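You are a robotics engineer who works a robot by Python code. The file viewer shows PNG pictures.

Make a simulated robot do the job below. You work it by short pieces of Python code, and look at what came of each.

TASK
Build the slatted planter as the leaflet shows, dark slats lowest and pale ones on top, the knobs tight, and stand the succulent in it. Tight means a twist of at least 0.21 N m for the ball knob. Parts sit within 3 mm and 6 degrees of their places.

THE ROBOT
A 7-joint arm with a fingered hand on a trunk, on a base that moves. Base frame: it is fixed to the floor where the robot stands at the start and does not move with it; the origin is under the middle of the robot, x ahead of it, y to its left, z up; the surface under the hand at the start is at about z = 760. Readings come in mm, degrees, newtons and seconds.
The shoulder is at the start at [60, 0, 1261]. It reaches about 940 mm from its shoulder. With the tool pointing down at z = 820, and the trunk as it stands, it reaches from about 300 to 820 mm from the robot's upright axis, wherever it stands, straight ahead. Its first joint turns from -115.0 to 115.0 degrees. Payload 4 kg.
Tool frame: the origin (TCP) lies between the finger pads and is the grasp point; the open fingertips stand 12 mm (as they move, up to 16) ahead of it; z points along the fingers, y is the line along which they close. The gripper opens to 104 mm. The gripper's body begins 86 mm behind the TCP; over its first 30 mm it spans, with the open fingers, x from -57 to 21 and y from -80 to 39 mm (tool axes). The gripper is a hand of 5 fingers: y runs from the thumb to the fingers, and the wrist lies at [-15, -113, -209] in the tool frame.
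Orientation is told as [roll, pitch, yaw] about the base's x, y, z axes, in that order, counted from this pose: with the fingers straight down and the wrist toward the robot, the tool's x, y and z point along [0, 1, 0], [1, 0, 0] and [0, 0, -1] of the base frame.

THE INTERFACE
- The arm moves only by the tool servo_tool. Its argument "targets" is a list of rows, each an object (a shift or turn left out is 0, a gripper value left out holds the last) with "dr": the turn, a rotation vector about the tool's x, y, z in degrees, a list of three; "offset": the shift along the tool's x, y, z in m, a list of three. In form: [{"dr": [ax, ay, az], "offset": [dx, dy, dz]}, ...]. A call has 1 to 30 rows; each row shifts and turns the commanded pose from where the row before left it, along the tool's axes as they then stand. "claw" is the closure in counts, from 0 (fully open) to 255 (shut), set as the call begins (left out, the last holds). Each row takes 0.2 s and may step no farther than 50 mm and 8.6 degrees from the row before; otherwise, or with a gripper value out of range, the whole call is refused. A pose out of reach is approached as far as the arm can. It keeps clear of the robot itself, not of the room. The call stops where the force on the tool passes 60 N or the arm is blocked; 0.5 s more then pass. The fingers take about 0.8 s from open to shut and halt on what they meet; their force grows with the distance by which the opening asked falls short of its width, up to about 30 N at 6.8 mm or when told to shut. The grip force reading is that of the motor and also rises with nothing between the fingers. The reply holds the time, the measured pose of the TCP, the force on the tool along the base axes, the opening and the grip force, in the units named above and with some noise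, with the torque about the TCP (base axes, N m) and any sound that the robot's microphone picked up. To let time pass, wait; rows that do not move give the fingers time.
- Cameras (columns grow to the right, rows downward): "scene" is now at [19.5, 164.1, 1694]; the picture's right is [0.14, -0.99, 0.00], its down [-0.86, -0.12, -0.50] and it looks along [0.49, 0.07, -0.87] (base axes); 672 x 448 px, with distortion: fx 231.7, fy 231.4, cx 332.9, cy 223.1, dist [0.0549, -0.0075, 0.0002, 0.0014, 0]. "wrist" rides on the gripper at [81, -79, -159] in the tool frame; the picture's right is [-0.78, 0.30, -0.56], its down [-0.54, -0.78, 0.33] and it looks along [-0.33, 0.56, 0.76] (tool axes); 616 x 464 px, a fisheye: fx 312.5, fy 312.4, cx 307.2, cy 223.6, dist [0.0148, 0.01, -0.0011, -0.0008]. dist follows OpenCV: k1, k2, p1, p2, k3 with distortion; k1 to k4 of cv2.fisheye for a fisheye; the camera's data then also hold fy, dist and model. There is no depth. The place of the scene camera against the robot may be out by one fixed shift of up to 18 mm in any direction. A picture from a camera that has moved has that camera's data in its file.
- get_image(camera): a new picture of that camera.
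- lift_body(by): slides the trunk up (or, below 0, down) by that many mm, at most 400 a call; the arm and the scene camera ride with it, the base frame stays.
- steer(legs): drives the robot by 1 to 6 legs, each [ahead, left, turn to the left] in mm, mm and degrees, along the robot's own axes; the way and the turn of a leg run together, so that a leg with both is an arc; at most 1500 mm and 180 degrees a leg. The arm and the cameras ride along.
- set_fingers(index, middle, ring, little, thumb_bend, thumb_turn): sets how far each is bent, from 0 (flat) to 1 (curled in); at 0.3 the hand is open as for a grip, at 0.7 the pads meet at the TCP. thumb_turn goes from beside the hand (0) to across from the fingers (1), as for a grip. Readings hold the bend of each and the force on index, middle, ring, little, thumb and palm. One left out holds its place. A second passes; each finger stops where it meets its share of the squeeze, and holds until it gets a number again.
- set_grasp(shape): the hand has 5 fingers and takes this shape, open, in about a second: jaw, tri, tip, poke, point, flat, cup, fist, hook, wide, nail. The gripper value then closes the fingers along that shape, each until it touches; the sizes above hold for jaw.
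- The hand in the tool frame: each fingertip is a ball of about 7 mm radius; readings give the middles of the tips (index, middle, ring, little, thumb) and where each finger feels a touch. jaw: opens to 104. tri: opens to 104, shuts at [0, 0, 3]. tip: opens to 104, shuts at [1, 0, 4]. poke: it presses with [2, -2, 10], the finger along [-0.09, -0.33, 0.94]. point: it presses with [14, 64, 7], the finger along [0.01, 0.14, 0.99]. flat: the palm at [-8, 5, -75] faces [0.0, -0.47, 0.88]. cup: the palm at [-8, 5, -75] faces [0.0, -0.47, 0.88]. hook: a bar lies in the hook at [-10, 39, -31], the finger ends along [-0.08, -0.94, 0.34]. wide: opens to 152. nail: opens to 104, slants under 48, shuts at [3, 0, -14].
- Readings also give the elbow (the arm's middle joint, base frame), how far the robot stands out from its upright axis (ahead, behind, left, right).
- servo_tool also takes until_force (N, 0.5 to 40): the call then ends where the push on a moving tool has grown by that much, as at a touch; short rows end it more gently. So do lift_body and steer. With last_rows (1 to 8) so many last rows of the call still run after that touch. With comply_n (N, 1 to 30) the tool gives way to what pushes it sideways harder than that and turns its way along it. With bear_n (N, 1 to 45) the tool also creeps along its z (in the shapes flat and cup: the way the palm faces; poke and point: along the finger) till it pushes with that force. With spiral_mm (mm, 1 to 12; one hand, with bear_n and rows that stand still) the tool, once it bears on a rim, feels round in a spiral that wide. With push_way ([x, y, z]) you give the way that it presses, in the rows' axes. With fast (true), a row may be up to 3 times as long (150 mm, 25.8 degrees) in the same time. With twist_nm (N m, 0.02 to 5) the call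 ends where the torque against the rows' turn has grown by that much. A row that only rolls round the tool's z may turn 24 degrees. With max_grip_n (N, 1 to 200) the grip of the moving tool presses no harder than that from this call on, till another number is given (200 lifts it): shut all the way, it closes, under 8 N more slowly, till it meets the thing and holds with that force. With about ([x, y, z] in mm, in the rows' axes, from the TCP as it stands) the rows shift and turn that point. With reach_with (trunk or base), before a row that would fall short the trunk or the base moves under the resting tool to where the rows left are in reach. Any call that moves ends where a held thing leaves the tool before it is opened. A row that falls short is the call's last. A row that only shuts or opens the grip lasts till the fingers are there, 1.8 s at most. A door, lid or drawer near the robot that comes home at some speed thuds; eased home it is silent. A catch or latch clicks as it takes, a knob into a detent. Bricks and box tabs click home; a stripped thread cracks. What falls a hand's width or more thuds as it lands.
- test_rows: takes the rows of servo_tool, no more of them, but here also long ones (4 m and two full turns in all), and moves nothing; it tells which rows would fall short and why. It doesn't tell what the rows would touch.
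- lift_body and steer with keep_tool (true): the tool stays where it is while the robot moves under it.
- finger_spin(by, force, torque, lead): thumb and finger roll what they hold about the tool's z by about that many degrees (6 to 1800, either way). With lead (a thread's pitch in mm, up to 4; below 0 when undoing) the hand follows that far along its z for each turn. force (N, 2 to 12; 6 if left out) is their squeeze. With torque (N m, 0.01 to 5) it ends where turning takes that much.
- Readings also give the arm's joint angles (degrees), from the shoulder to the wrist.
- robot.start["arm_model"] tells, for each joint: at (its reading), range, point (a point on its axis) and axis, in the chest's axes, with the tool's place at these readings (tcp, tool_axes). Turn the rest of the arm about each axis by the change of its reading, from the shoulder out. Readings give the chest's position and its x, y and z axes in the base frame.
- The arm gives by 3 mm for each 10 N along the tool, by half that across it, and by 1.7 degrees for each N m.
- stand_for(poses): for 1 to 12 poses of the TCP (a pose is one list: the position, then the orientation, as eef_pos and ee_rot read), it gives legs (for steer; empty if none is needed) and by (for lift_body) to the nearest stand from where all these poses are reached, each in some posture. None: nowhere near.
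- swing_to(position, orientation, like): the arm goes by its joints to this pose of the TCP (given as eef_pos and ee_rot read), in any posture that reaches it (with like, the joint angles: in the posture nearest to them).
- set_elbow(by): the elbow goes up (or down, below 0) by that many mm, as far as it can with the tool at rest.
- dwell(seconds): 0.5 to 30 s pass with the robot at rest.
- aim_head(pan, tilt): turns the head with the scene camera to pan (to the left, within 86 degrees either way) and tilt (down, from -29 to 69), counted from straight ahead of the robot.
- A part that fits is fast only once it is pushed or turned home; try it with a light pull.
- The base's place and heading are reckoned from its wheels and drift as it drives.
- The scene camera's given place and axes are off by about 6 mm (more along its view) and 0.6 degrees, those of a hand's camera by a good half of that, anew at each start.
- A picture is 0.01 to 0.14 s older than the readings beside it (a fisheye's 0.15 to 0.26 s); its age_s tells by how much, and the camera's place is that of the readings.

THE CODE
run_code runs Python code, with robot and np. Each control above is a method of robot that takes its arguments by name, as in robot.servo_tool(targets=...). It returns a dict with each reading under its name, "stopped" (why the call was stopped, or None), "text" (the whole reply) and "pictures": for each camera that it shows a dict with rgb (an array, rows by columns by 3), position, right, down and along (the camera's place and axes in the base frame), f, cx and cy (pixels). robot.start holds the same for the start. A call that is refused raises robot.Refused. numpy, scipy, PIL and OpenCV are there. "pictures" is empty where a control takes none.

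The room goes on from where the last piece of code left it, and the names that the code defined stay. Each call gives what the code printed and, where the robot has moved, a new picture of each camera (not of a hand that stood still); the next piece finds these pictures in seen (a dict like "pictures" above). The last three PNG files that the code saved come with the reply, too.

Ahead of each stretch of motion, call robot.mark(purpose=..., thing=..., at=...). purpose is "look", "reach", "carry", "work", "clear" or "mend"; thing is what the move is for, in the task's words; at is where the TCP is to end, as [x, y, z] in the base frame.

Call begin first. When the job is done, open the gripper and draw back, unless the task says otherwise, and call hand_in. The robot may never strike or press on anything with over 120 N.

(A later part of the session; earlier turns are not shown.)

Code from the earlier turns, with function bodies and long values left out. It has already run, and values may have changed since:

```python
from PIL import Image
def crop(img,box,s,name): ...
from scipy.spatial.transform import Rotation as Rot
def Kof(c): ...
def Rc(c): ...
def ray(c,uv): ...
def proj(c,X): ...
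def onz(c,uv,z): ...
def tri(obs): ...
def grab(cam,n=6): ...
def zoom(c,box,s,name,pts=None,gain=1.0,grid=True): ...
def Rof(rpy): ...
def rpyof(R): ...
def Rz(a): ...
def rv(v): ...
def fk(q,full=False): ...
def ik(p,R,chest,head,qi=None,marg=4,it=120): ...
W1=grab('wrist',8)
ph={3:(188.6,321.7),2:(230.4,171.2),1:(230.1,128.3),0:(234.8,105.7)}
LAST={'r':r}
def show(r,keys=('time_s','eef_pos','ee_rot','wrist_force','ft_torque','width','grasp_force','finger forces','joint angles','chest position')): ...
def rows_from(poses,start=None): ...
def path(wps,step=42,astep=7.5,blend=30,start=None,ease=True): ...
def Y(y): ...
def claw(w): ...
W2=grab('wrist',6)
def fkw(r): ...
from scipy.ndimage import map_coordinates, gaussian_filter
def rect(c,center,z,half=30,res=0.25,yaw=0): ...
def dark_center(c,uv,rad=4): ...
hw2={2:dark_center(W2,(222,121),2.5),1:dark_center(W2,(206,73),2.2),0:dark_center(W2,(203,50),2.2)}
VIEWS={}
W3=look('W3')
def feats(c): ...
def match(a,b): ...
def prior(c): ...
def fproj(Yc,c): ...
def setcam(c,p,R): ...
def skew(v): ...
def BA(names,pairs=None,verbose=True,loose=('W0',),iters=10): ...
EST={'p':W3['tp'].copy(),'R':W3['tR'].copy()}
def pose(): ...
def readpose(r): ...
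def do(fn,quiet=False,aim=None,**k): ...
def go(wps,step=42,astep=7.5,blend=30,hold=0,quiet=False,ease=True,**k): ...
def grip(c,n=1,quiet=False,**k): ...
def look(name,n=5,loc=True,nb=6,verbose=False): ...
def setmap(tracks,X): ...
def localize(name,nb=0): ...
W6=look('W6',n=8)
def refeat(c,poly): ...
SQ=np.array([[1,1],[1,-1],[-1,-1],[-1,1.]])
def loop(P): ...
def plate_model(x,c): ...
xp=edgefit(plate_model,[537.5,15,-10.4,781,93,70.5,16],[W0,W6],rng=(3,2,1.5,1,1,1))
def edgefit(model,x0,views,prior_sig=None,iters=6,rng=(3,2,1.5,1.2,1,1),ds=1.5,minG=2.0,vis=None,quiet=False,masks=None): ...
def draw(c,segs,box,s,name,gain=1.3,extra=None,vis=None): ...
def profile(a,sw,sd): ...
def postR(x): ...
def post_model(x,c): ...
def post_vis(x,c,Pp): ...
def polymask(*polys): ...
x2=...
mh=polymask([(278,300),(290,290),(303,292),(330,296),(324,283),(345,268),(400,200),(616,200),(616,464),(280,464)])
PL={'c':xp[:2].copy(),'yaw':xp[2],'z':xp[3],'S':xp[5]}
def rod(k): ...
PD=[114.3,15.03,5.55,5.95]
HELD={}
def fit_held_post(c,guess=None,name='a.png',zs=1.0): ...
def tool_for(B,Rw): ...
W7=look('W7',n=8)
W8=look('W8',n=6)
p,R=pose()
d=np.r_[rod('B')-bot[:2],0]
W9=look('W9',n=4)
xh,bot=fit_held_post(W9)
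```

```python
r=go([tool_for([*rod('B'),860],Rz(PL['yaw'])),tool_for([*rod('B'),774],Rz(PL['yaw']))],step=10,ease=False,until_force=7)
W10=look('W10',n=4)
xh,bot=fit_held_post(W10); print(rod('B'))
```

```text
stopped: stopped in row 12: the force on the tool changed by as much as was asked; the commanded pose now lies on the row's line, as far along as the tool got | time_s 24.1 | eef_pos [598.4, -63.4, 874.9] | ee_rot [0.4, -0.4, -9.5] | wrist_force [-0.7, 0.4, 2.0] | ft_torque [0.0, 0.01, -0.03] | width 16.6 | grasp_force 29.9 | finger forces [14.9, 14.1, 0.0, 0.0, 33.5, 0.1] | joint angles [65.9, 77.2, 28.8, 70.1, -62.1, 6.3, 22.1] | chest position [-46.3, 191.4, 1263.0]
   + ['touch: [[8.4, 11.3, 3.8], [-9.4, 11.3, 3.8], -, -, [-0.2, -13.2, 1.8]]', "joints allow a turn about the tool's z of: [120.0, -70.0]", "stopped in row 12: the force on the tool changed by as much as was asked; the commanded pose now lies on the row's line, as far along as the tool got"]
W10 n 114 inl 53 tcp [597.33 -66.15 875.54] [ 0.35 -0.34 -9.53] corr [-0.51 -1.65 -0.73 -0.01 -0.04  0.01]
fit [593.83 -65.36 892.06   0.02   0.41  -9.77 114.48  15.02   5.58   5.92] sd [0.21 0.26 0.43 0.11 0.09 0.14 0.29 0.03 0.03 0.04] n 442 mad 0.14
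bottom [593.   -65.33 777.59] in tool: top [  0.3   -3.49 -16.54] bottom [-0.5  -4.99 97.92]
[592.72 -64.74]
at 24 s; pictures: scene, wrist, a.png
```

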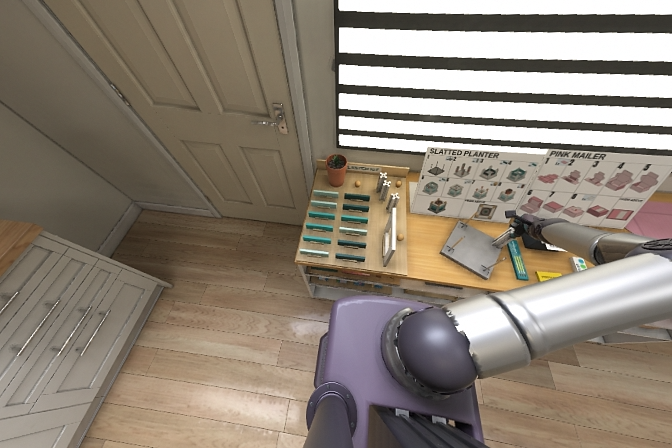

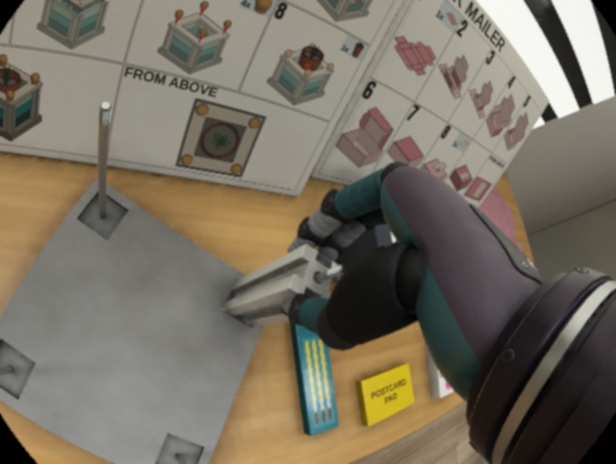

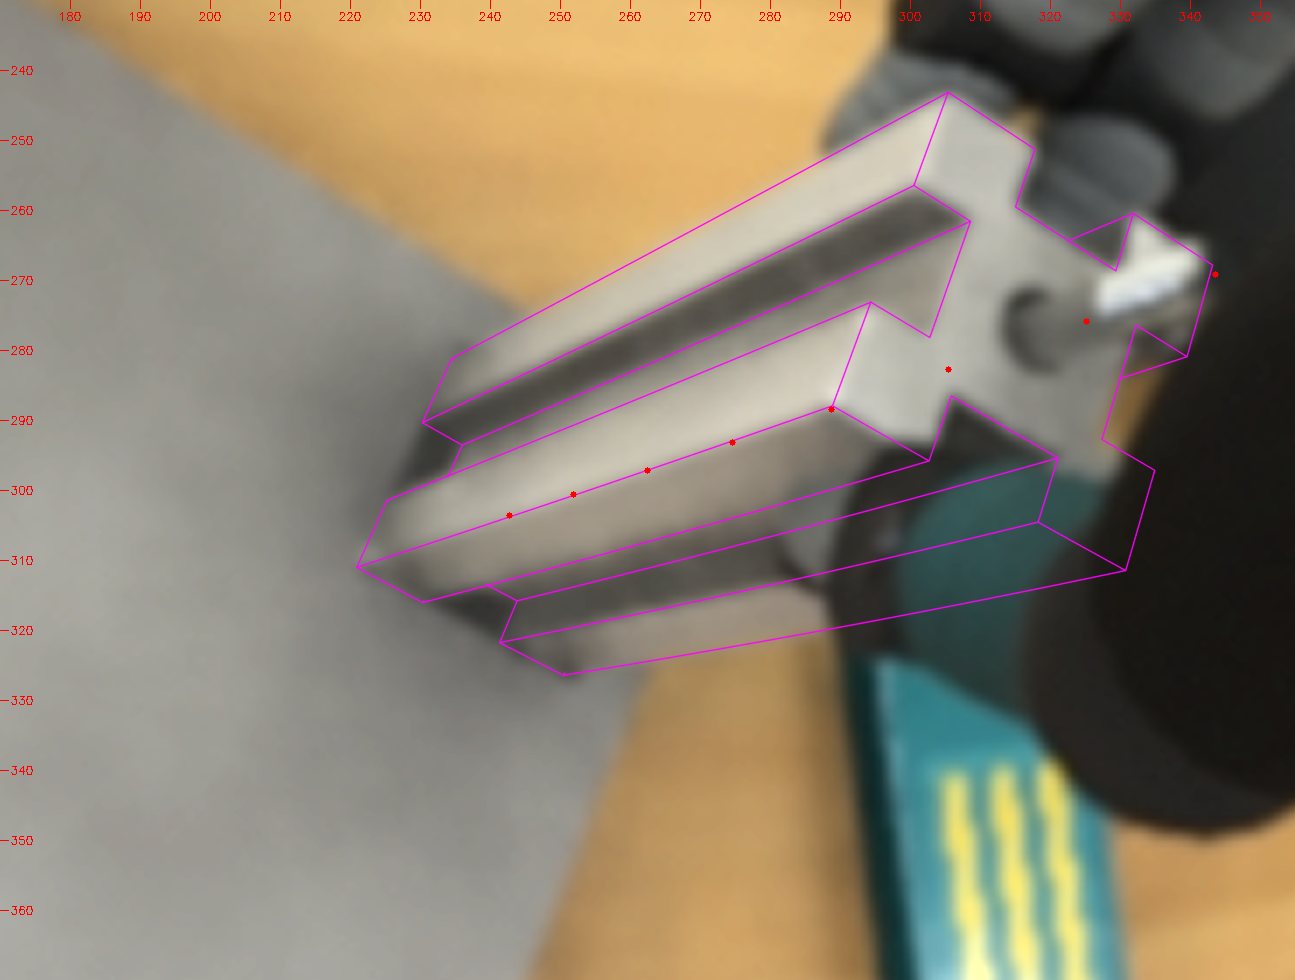

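```python
t1=tri([(W1,dark_center(W1,ph[1],2.5)),(W2,hw2[1])])[0]; t0=tri([(W1,dark_center(W1,ph[0],2.5)),(W2,hw2[0])])[0]
t1=onz(W2,hw2[1],883.4)[0]; t0=onz(W2,hw2[0],883.4)[0]
x1=edgefit(post_model,[*t1,0,0,9,*PD],[W1,W2,W3],prior_sig=[9,9,.3,.05,.05,9,.3,.03,.05,.05],vis=post_vis,rng=(2,1.5,1,1),iters=4)
x0_=edgefit(post_model,[*t0,0,0,23,*PD],[W1,W2],prior_sig=[9,9,.3,.05,.05,9,.3,.03,.05,.05],vis=post_vis,rng=(2,1.5,1,1),iters=4)
robot.mark(purpose="clear",thing="post",at=[597,-66,960])
p,R=pose()
r=grip(claw(54),quiet=True)
r=go([(p+[0,0,75],R)],quiet=True)
robot.mark(purpose="reach",thing="post",at=[572,386,868])
r=go([([580,40,985],Y(0)),([566,340,985],Y(30)),([572,386,922],Y(35))],blend=60)
W11=look('W11')
x2=edgefit(post_model,x2[:6].tolist()+PD,[W11],prior_sig=[9,9,.3,.05,.05,9,.3,.03,.05,.05],vis=post_vis,masks=[mh])
draw(W11,post_model(x2,W11),(170,170,355,370),6,'a.png',vis=lambda P:post_vis(x2,W11,P))
```

```text
fit [620.87 441.38 883.35   0.07   0.     8.6  114.35  15.04   5.56   5.91] sd [0.24 0.09 0.2  0.04 0.05 0.22 0.23 0.03 0.03 0.05] n 940 mad 0.25
fit [658.75 471.72 883.44   0.06   0.02  21.49 114.35  15.08   5.53   5.93] sd [0.33 0.14 0.28 0.04 0.05 0.26 0.28 0.03 0.04 0.05] n 507 mad 0.3
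stopped: None | time_s 30.3 | eef_pos [569.3, 388.2, 921.4] | ee_rot [-0.4, 0.1, 34.9] | wrist_force [0.4, -0.1, -1.0] | ft_torque [-0.02, -0.02, -0.01] | width 53.9 | grasp_force 0.0 | finger forces [0.0, 0.1, 0.0, 0.0, 0.1, 0.0] | joint angles [18.8, 62.3, 16.4, 88.4, -57.0, -4.3, 26.6] | chest position [-45.9, 192.9, 1262.1]
   + ["joints allow a turn about the tool's z of: [170.0, 0.0]"]
W11 n 37 inl 24 tcp [570.07 389.31 921.39] [-0.22  0.06 34.93] corr [ 1.02  0.59  0.03 -0.01  0.02 -0.  ]
fit [570.51 384.62 883.42   0.04  -0.03  35.65 114.39  15.01   5.51   5.97] sd [0.16 0.05 0.27 0.04 0.05 0.2  0.29 0.02 0.04 0.04] n 349 mad 0.17
at 30 s; pictures: scene, wrist, a.png
```

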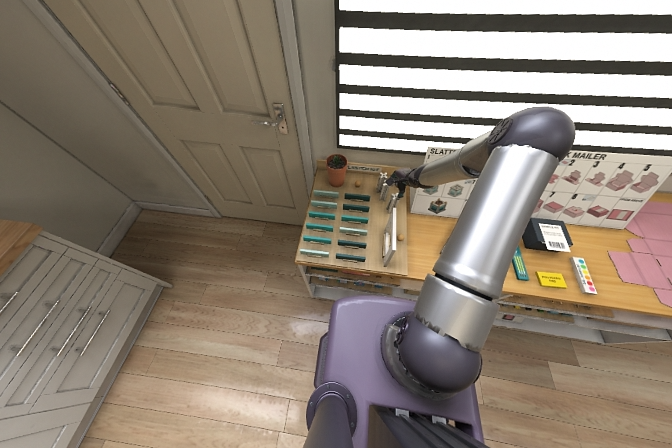

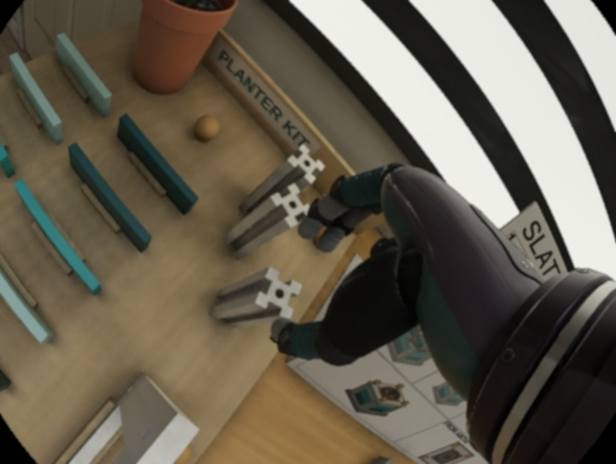

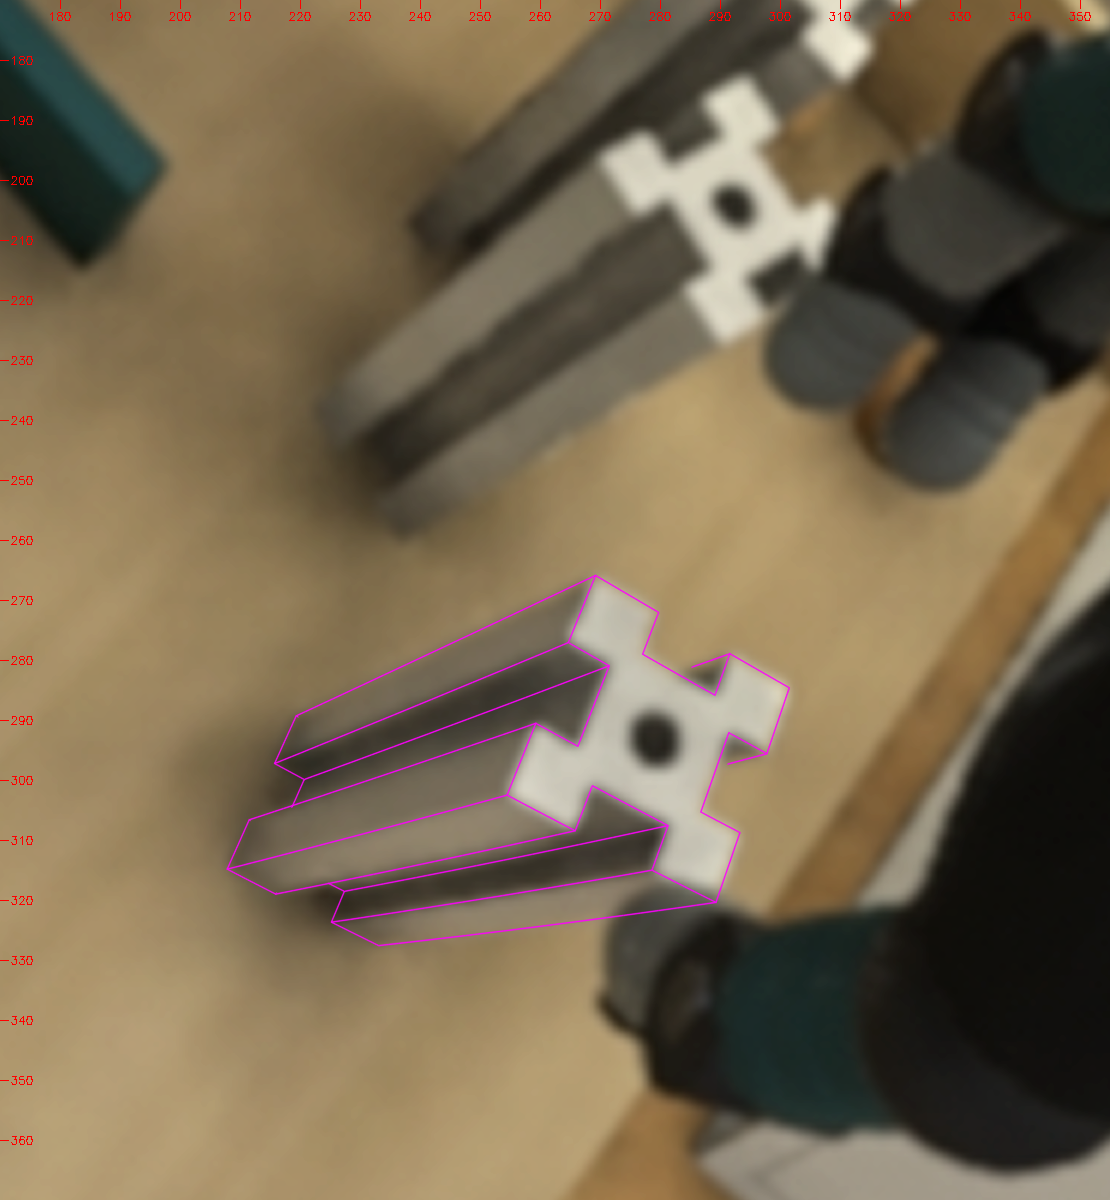

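```python
def grasp_post(x,name):
    yaw=x[5]; tgt=np.r_[x[:2]+2.4*Rz(yaw)[:2,0],867.5]
    robot.mark(purpose="reach",thing="post",at=tgt.round(1).tolist())
    go([(tgt+[0,0,30],Y(yaw)),(tgt,Y(yaw))],step=20,blend=10,quiet=True)
    c=look(name,n=4); h=dark_center(c,proj(c,x[:3])[0],7); q=onz(c,h,883.4)[0]; e=c['tR'].T@(q-c['tp']); print('post in tool',e)
    if np.hypot(e[0],e[1]+2.4)>1.3:
        p,R=pose(); go([(p+R@[e[0],e[1]+2.4,0],R)],claw=claw(42),quiet=True)
    r=grip(255); return r
r=grasp_post(x2,'W12')
HELD.update(top=np.array([0.5,-3,-16.2]),R=Y(0).T,b=np.array([0,-3.5,98.]))
if 14<r['width']<24:
    robot.mark(purpose="carry",thing="post",at=[*(rod('A')+[4,0]).round(1),876])
    p,R=pose()
    r=go([(p+[-3,-3,110],R),([580,290,1050],Y(18)),tool_for([*rod('A'),945],Rz(PL['yaw']))],blend=60)
    W13=look('W13',n=6)
    xh,bot=fit_held_post(W13); print(rod('A'))
```

```text
W12 n 28 inl 12 tcp [575.29 384.37 867.83] [ 0.13 -0.21 35.74] corr [ 0.84  1.89 -0.67 -0.    0.01 -0.04]
post in tool [  2.38  -3.35 -15.58]
stopped: None | time_s 34.7 | eef_pos [573.0, 383.6, 868.9] | ee_rot [0.1, -0.3, 35.8] | wrist_force [0.1, -0.5, 0.7] | ft_torque [-0.03, 0.02, -0.03] | width 19.2 | grasp_force 30.5 | finger forces [14.8, 12.1, 0.0, 0.1, 29.6, 0.1] | joint angles [15.2, 69.4, 10.1, 83.7, -59.0, -10.4, 30.0] | chest position [-45.8, 193.1, 1262.5]
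   + ['mean force: [-0.06, -0.12, 0.15]', 'touch: [[7.0, 10.5, 4.3], [-9.8, 11.4, 3.7], -, -, [0.6, -12.6, 2.2]]', "joints allow a turn about the tool's z of: [160.0, 0.0]"]
stopped: None | time_s 38.6 | eef_pos [621.7, 71.7, 1042.1] | ee_rot [0.0, 0.2, -10.2] | wrist_force [-0.1, -0.1, -0.6] | ft_torque [0.01, -0.01, 0.01] | width 15.3 | grasp_force 29.5 | finger forces [15.6, 12.6, 0.0, 0.0, 31.6, 0.0] | joint angles [49.9, 51.1, 23.9, 85.3, -53.9, 14.3, 37.8] | chest position [-46.7, 192.1, 1262.5]
   + ['touch: [[8.2, 10.0, 4.5], [-8.9, 10.2, 3.0], -, -, [-0.6, -15.0, 2.8]]', "joints allow a turn about the tool's z of: [130.0, -110.0]"]
W13 n 252 inl 160 tcp [ 621.61   71.03 1042.43] [ -0.05   0.17 -10.21] corr [ 1.01 -0.98 -0.14 -0.05 -0.03  0.  ]
fit [ 616.74   72.5  1056.75   -0.58   -1.31  -11.05  114.27   15.01    5.57    5.95] sd [0.23 0.31 0.5  0.15 0.12 0.22 0.3  0.03 0.04 0.04] n 192 mad 0.27
bottom [619.36  71.34 942.52] in tool: top [  0.57  -5.1  -14.31] bottom [-0.02 -1.97 99.92]
[617.97  73.73]
at 39 s; pictures: scene, wrist, a.png
```

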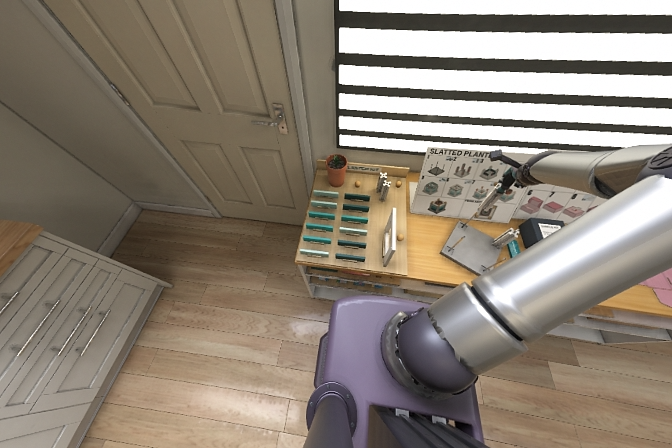

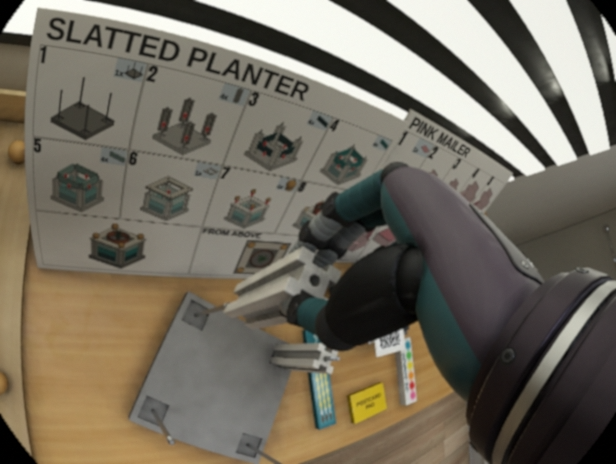

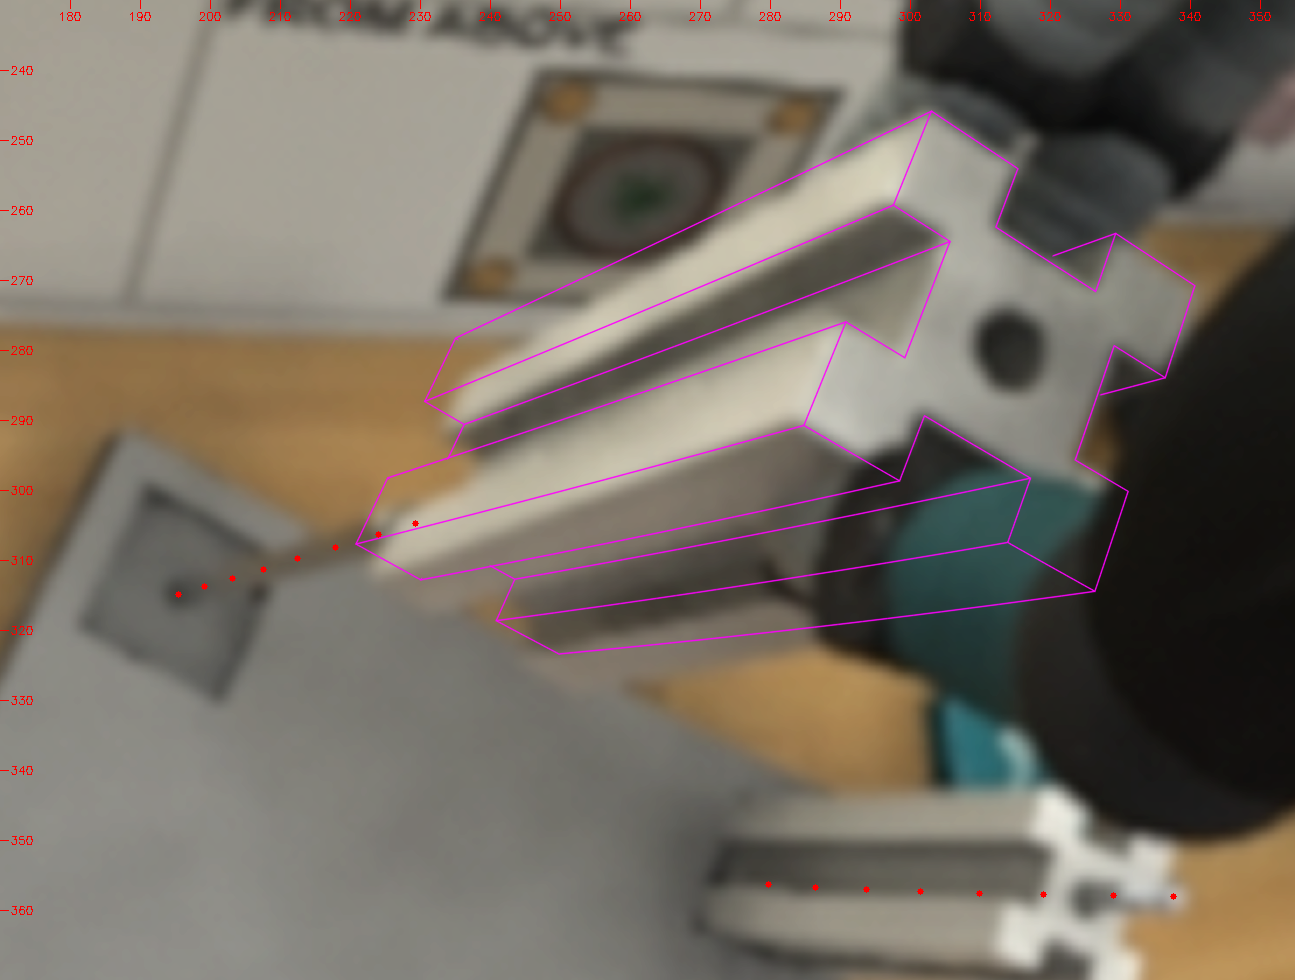

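```python
def edge_score(c,segs,vis=None,mask=None):
    if 'gm' not in c:
        g=gaussian_filter(c['rgb'].astype(float),(0.8,0.8,0)); c['gm']=(np.gradient(g,axis=1),np.gradient(g,axis=0))
    S=np.array([[s[0],s[1]] for s in segs]); L=np.linalg.norm(S[:,1]-S[:,0],axis=1); n=np.maximum(2,(L/3).astype(int))
    si=np.repeat(np.arange(len(S)),n); t=np.concatenate([(np.arange(k)+.5)/k for k in n]); D=S[si,1]-S[si,0]; Pp=S[si,0]+t[:,None]*D
    return si,t,(np.ones(len(Pp),bool) if vis is None else vis(Pp))
def score(c,segs,samp,mask=None):
    si,t,ok=samp; S=np.array([[s[0],s[1]] for s in segs]); D=(S[si,1]-S[si,0])[ok]; Pp=S[si,0][ok]+t[ok,None]*D
    u=proj(c,Pp); d=proj(c,Pp+D*1e-3)-u; d/=np.linalg.norm(d,axis=1,keepdims=True)+1e-12
    ui=np.clip(u.round().astype(int),0,[615,463]); gx,gy=c['gm'][0][ui[:,1],ui[:,0]],c['gm'][1][ui[:,1],ui[:,0]]
    v=np.minimum(np.linalg.norm(-d[:,1:2]*gx+d[:,0:1]*gy,axis=1),25)
    if mask is not None: v=v*mask[ui[:,1],ui[:,0]]
    return v.mean()
def coarse(model,x,c,grids,vis=None,mask=None):
    import itertools
    x=np.array(x,float); samp=edge_score(c,model(x,c),None if vis is None else (lambda P:vis(x,c,P))); best=(-1,x)
    for comb in itertools.product(*[g[1] for g in grids]):
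        y=x.copy()
        for (i,_),v in zip(grids,comb): y[i]+=v
        s=score(c,model(y,c),samp,mask)
        if s>best[0]: best=(s,y)
    return best[1]
def fit_held_post(c,name='a.png',fresh=False):
    p,R=c['tp'],c['tR']; tt,Rt=HELD['top'],HELD['R']
    Rw=R@Rt; yaw=np.degrees(np.arctan2(Rw[1,0],Rw[0,0])); tl=np.degrees(Rot.from_matrix(Rw@Rz(yaw).T).as_rotvec())
    x=np.array([*(p+R@tt),tl[0],tl[1],yaw,*PD])
    if fresh:
        x=coarse(post_model,x,c,[(0,np.arange(-4,4.1,1)),(1,np.arange(-4,4.1,1)),(3,np.arange(-3,3.1,1)),(4,np.arange(-3,3.1,1))],post_vis,mh)
    x=edgefit(post_model,x,[c],prior_sig=[9,9,1.2,9,9,9,.3,.03,.05,.05],vis=post_vis,masks=[mh],iters=7,rng=(3,3,2,1.5,1.2,1,1))
    Rw=postR(x); bot=x[:3]-x[6]*Rw[:,2]
    HELD.update(top=R.T@(x[:3]-p),R=R.T@Rw,b=R.T@(bot-p)); print('bottom',bot,'in tool: top',HELD['top'],'bottom',HELD['b'])
    if name: draw(c,post_model(x,c),(170,230,355,370),6,name,vis=lambda P:post_vis(x,c,P),extra=[[*rod(k),z] for k in 'ABCD' for z in (916,900,880,860,840,820,800,780)])
    return x,bot
HELD.update(top=np.array([0.5,-3,-15.5]),R=Y(0).T)
xh,bot=fit_held_post(W13,fresh=True)
zoom(W13,(10,0,420,290),3.4,'b.png',gain=1.6,grid=False)
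```

```text
fit [ 616.19   73.67 1058.16   -2.59    0.58  -12.44  114.35   15.02    5.56    5.97] sd [0.2  0.28 0.44 0.11 0.09 0.14 0.29 0.03 0.03 0.04] n 417 mad 0.11
bottom [615.02  68.5  943.93] in tool: top [  1.62  -5.86 -15.72] bottom [-3.58 -5.74 98.52]
at 39 s; pictures: a.png, b.png
```

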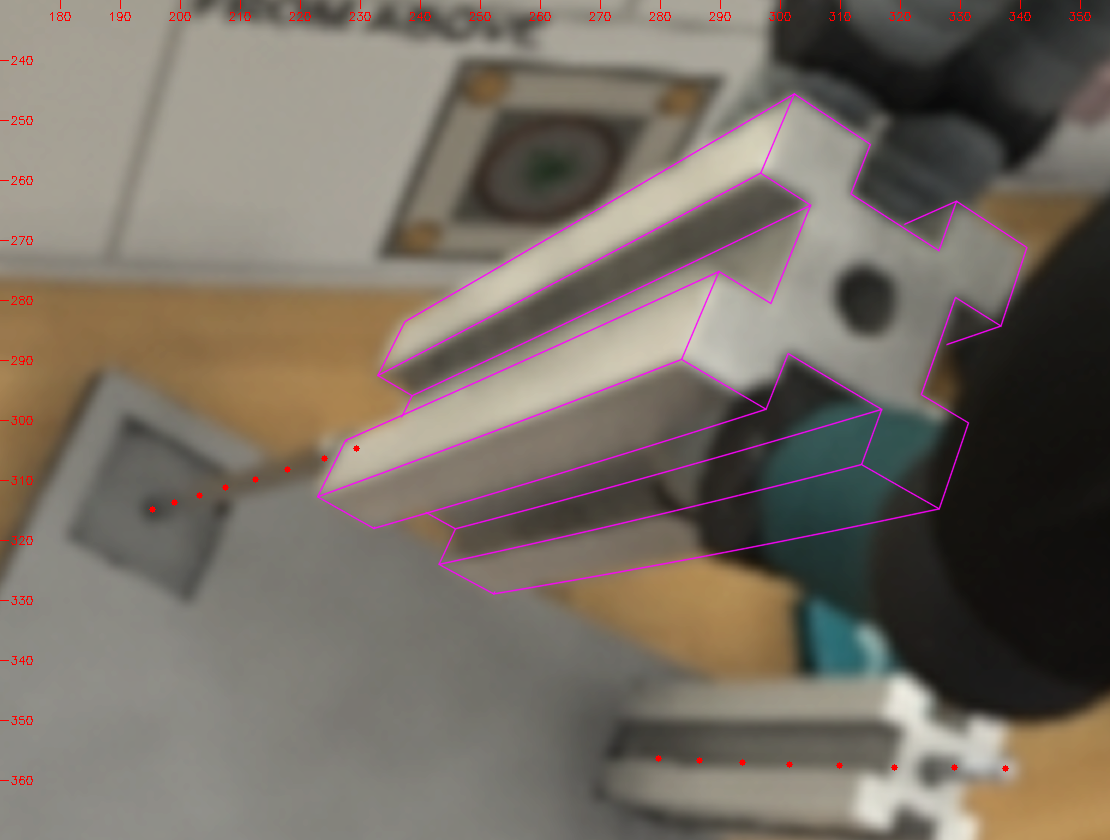

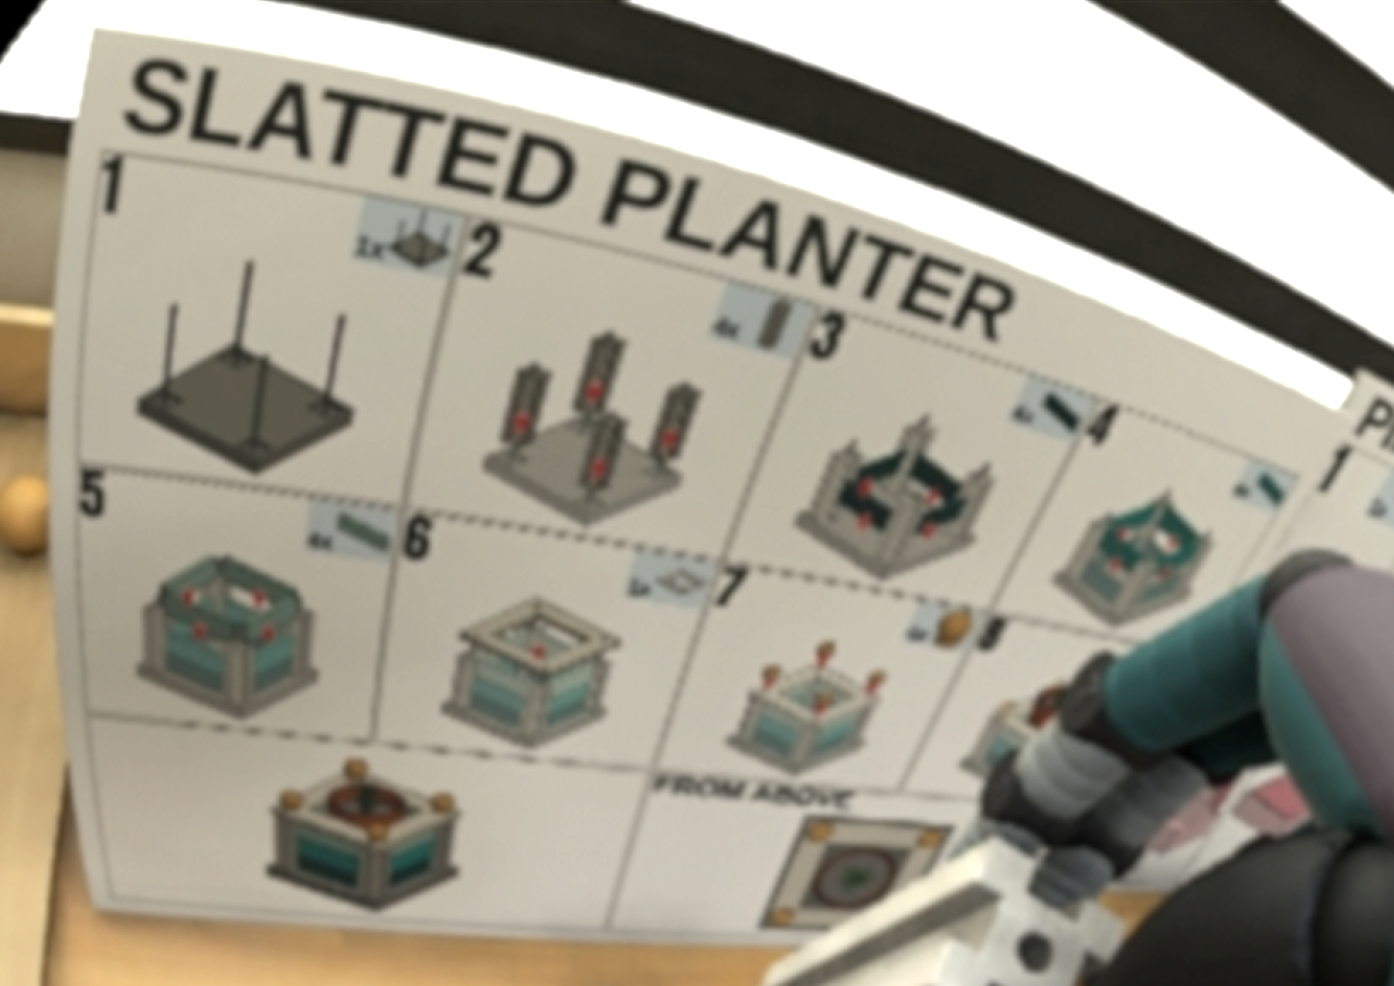

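```python
def thread_post(k,name):
    go([tool_for([*rod(k),921],Rz(PL['yaw']))],step=15,hold=1,quiet=True)
    c=look(name,n=5); x,bot=fit_held_post(c); d=np.r_[rod(k)-bot[:2],0]; print('miss',d)
    if np.linalg.norm(d)>3 or bot[2]<917: return None
    p,R=pose()
    r=go([(p+d+[0,0,919-bot[2]],R),(p+d+[0,0,-26],R)],step=4,blend=1,ease=False,until_force=4)
    return r
def seat_post(k,name):
    c=look(name,n=4); x,bot=fit_held_post(c,name=None)
    r=go([tool_for([*rod(k),860],Rz(PL['yaw'])),tool_for([*rod(k),774],Rz(PL['yaw']))],step=10,ease=False,until_force=7)
    c=look(name+'s',n=4); x,bot=fit_held_post(c); return x,bot
r=thread_post('A','W14')
if r is not None and r['stopped'] is None: xh,bot=seat_post('A','W15')
```

```text
W14 n 241 inl 148 tcp [ 623.26   72.31 1020.25] [ 2.6  -0.13 -8.33] corr [ 0.29 -1.65 -0.08 -0.01 -0.03  0.07]
fit [ 617.97   72.82 1036.55    0.56    0.56   -1.81  114.42   15.02    5.51    6.03] sd [0.26 0.28 0.51 0.13 0.12 0.28 0.29 0.03 0.04 0.04] n 362 mad 0.19
bottom [616.84  73.95 922.14] in tool: top [  0.48  -5.27 -16.31] bottom [-3.77 -6.81 98.02]
miss [ 1.13 -0.22  0.  ]
stopped: None | time_s 41.4 | eef_pos [625.7, 74.8, 994.8] | ee_rot [2.7, 0.0, -8.2] | wrist_force [0.8, -0.8, -0.4] | ft_torque [-0.09, 0.01, 0.0] | width 14.6 | grasp_force 30.2 | finger forces [15.8, 13.3, 0.0, 0.1, 32.7, 0.0] | joint angles [49.9, 57.1, 22.3, 83.5, -54.0, 8.5, 36.1] | chest position [-46.6, 191.9, 1262.5]
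   + ['touch: [[12.6, 9.7, 2.5], [-9.1, 10.3, 3.8], -, -, [-1.0, -14.1, 3.3]]', "joints allow a turn about the tool's z of: [130.0, -110.0]"]
W15 n 244 inl 132 tcp [624.74  73.26 995.71] [ 2.54 -0.16 -8.26] corr [-0.36 -0.75  0.95 -0.04 -0.04  0.02]
fit [ 619.74   76.16 1012.06   -1.26    0.85   -4.77  114.42   15.01    5.56    6.  ] sd [0.21 0.24 0.45 0.09 0.09 0.14 0.29 0.03 0.03 0.04] n 454 mad 0.13
bottom [618.05  73.65 897.68] in tool: top [  2.87  -5.31 -16.25] bottom [-4.91 -6.95 97.89]
stopped: stopped in row 4: the force on the tool changed by as much as was asked; the commanded pose now lies on the row's line, as far along as the tool got | time_s 43.2 | eef_pos [622.6, 72.0, 973.6] | ee_rot [3.2, -0.5, -11.9] | wrist_force [-0.7, -1.7, -2.4] | ft_torque [-0.14, 0.05, 0.02] | width 15.0 | grasp_force 29.7 | finger forces [24.9, 14.0, 0.0, 0.0, 31.2, 0.0] | joint angles [43.4, 57.7, 12.5, 84.0, -51.6, 2.9, 42.6] | chest position [-46.4, 191.7, 1262.3]
   + ['touch: [[7.6, 7.5, 4.3], [-9.4, 11.0, 4.2], -, -, [4.5, -12.8, 1.6]]', "joints allow a turn about the tool's z of: [130.0, -110.0]", "stopped in row 4: the force on the tool changed by as much as was asked; the commanded pose now lies on the row's line, as far along as the tool got"]
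W15s n 243 inl 112 tcp [622.19  70.04 972.04] [  3.28  -0.46 -12.06] corr [-0.22 -1.77 -1.91  0.01 -0.02  0.14]
fit [617.29  70.79 989.8    1.39  -0.1   -9.1  114.3   15.04   5.56   5.94] sd [0.37 0.42 0.74 0.15 0.14 0.39 0.3  0.03 0.05 0.05] n 162 mad 0.31
bottom [617.49  73.57 875.53] in tool: top [  0.73  -4.81 -17.79] bottom [-3.06 -6.11 96.45]
at 43 s; pictures: scene, wrist, a.png
```

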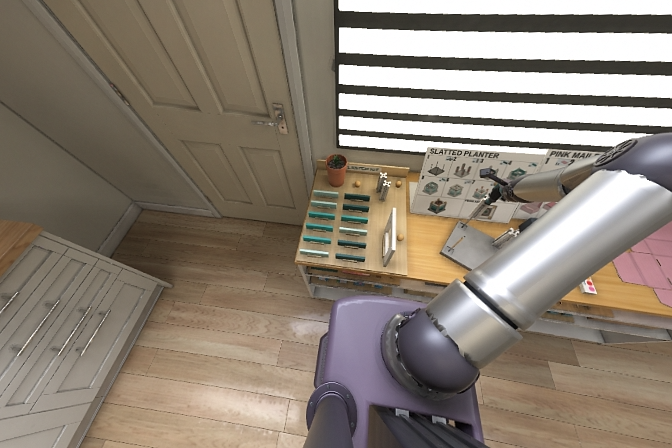

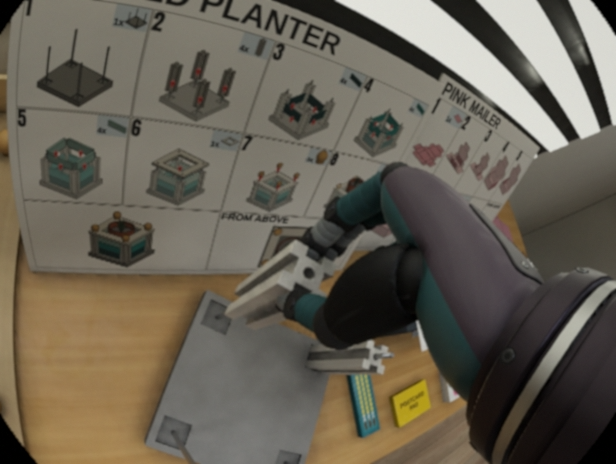

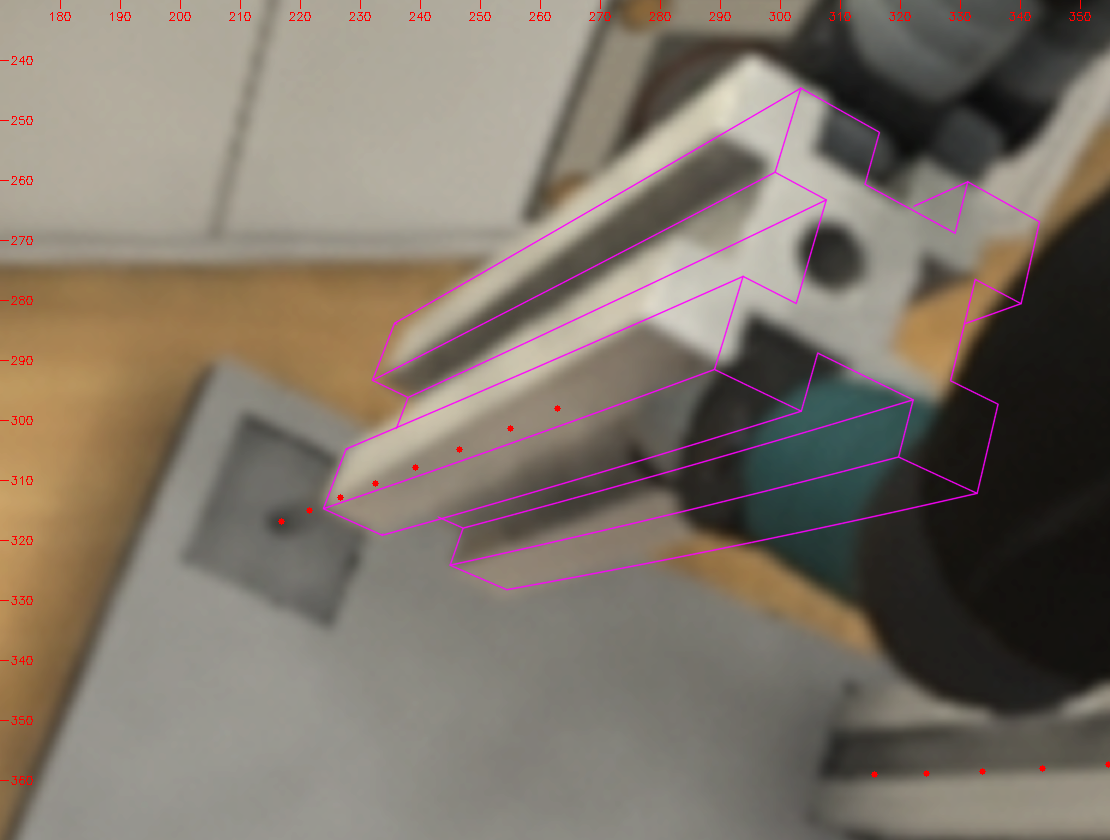

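```python
c=VIEWS['W15s']; print(LAST['r']['fingertips'])
p,R=c['tp'],c['tR']; q=onz(c,dark_center(c,(308.5,272.5),7),p[2]+16)[0]; HELD['top']=R.T@(q-p); HELD['R']=R.T@Rz(-10)
xh,bot=fit_held_post(c,fresh=True); print(rod('A'))
xp7=edgefit(plate_model,xp,[c],prior_sig=[9,9,9,9,.01,.01,.1],rng=(2,1.5,1,1),iters=4,masks=[polymask([(222,290),(616,100),(616,464),(300,380),(222,330)])])
Image.fromarray(np.vstack([np.hstack([zoom(VIEWS[k],(215,210,365,340),4.5,None,gain=1.4) for k in ks]) for ks in (('W13','W14'),('W15','W15s'))])).save('b.png')
```

```text
[[4.7, 9.6, 1.6], [-8.7, 13.9, 3.7], [-26.1, -4.9, -64.9], [-36.9, -5.8, -71.1], [3.2, -15.8, 2.3]]
fit [619.45  76.73 988.35  -2.18   1.21 -13.43 114.38  15.02   5.54   5.97] sd [0.18 0.22 0.41 0.08 0.08 0.12 0.29 0.03 0.03 0.03] n 489 mad 0.17
bottom [617.03  72.38 874.08] in tool: top [  6.9   -3.95 -15.98] bottom [-4.4  -6.33 97.82]
[617.97  73.73]
fit [536.1   17.15 -10.14 784.63  94.22  70.37  15.92] sd [0.07 0.06 0.04 0.19 0.01 0.01 0.05] n 341 mad 0.1
at 43 s; pictures: a.png, b.png
```

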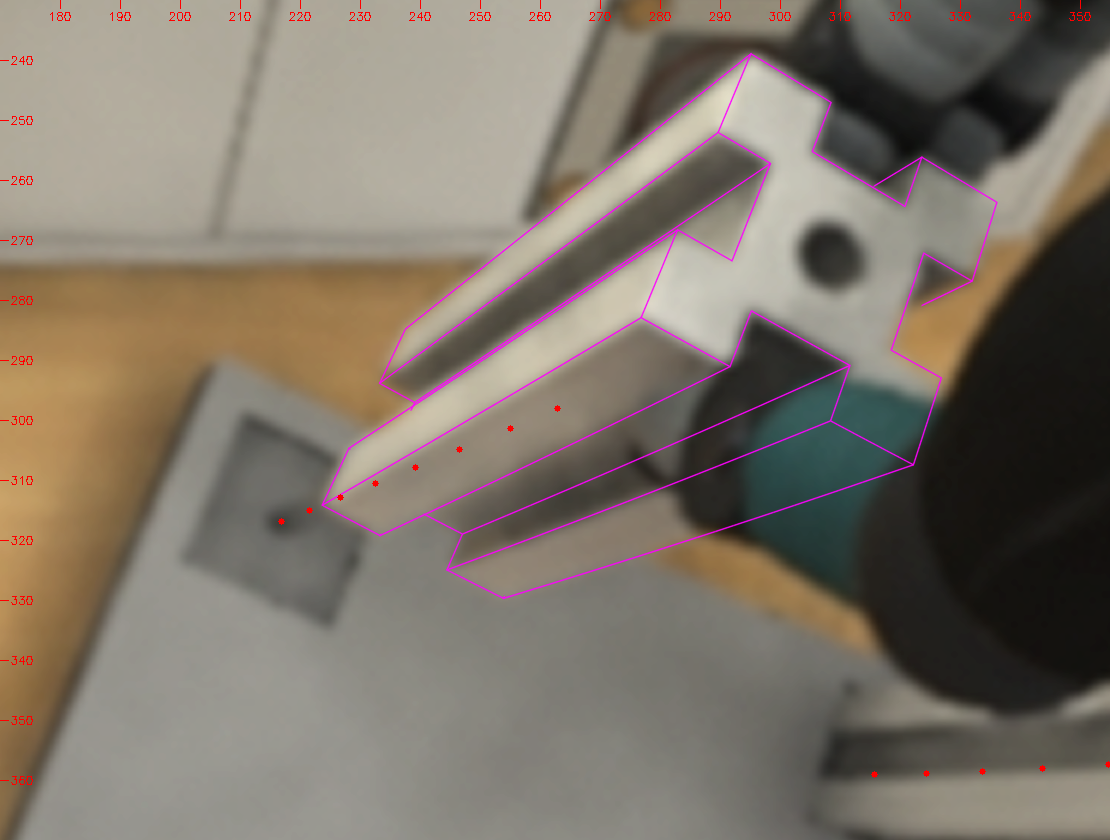

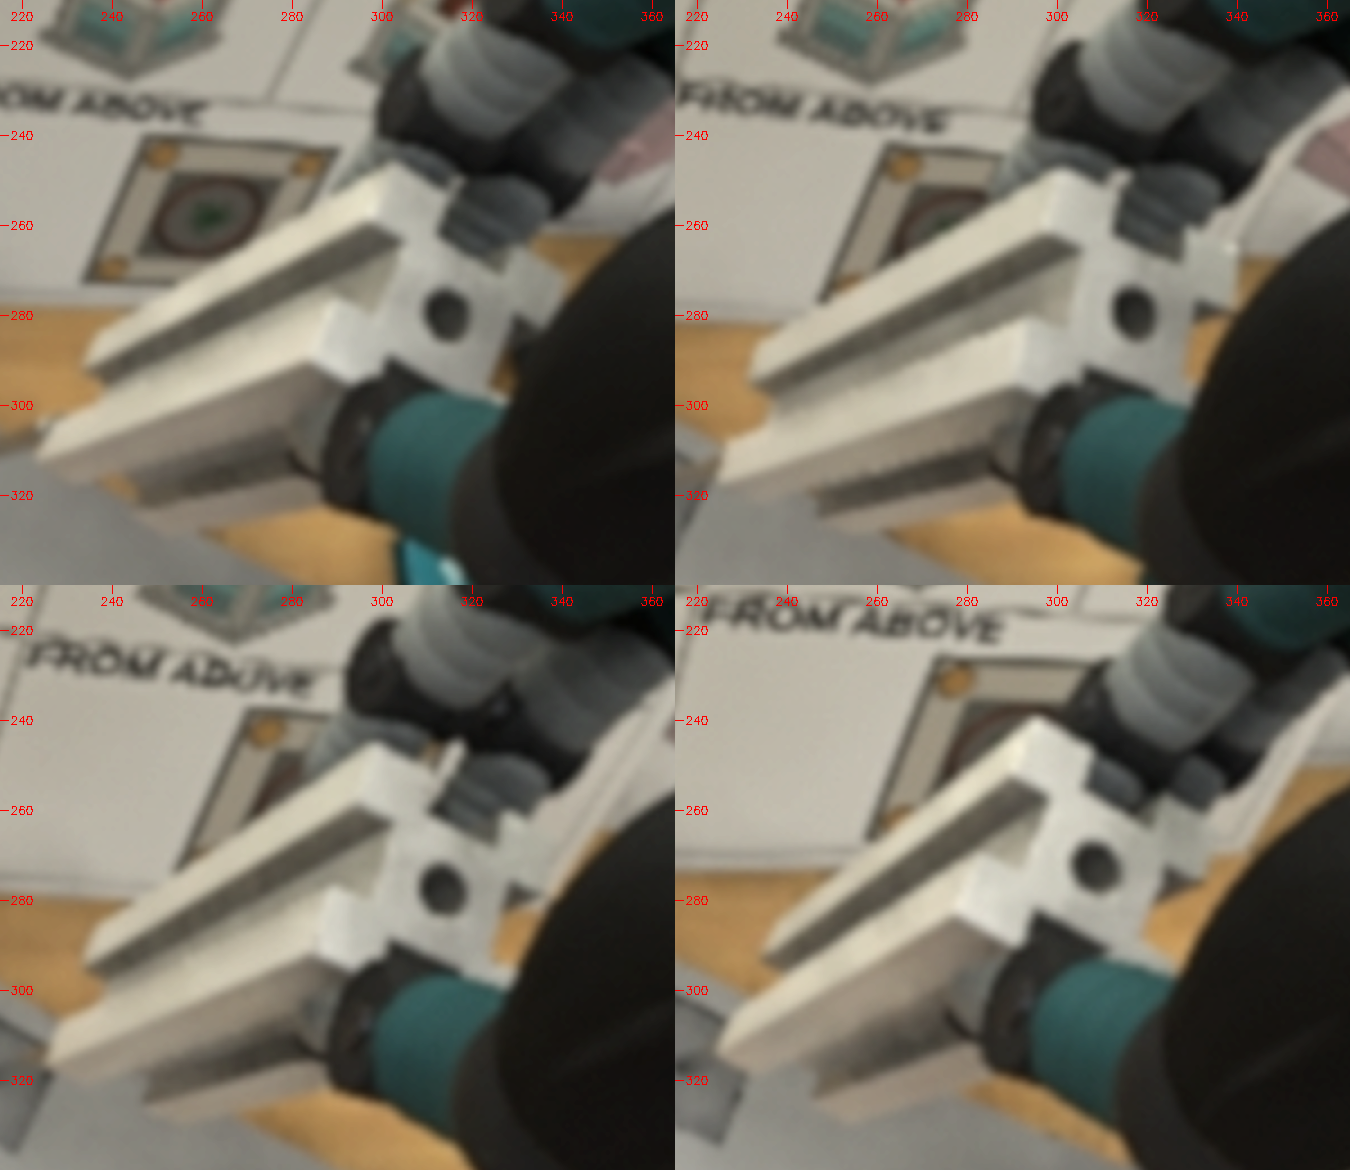

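```python
r=go([tool_for([*rod('A'),870],Rz(PL['yaw'])),tool_for([*rod('A'),795],Rz(PL['yaw']))],step=6,blend=3,ease=False,until_force=7,claw=255,max_grip_n=10)
print(r['fingertips'])
c=look('W16',n=4); xh,bot=fit_held_post(c,fresh=True)
```

```text
stopped: None | time_s 46.9 | eef_pos [623.4, 69.9, 896.9] | ee_rot [6.1, -1.1, -9.4] | wrist_force [1.0, -3.7, 1.3] | ft_torque [0.04, 0.01, 0.02] | width 17.9 | grasp_force 9.5 | finger forces [2.5, 6.4, 0.0, 0.0, 12.4, 0.0] | joint angles [44.3, 68.5, 11.1, 78.9, -50.6, -4.9, 38.5] | chest position [-46.1, 190.2, 1262.6]
   + ['touch: [[11.2, 7.7, 4.2], [-6.6, 13.9, 4.2], -, -, [0.3, -13.7, 3.4]]', "joints allow a turn about the tool's z of: [130.0, -10.0]"]
[[8.7, 10.8, 3.1], [-9.3, 18.3, 3.8], [-24.9, -3.6, -65.7], [-36.9, -5.8, -71.1], [-0.9, -17.5, 2.7]]
W16 n 182 inl 75 tcp [622.97  68.94 897.02] [ 6.11 -1.09 -9.42] corr [0.09 0.2  0.18 0.01 0.01 0.02]
fit [621.4   77.13 910.73  -1.6   -2.29 -11.47 114.35  15.     5.59   5.94] sd [0.33 0.29 0.66 0.13 0.14 0.23 0.3  0.03 0.04 0.05] n 174 mad 0.38
bottom [625.98  73.94 796.51] in tool: top [  9.24  -2.62 -12.85] bottom [ -5.31   0.23 100.54]
at 47 s; pictures: scene, wrist, a.png
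```

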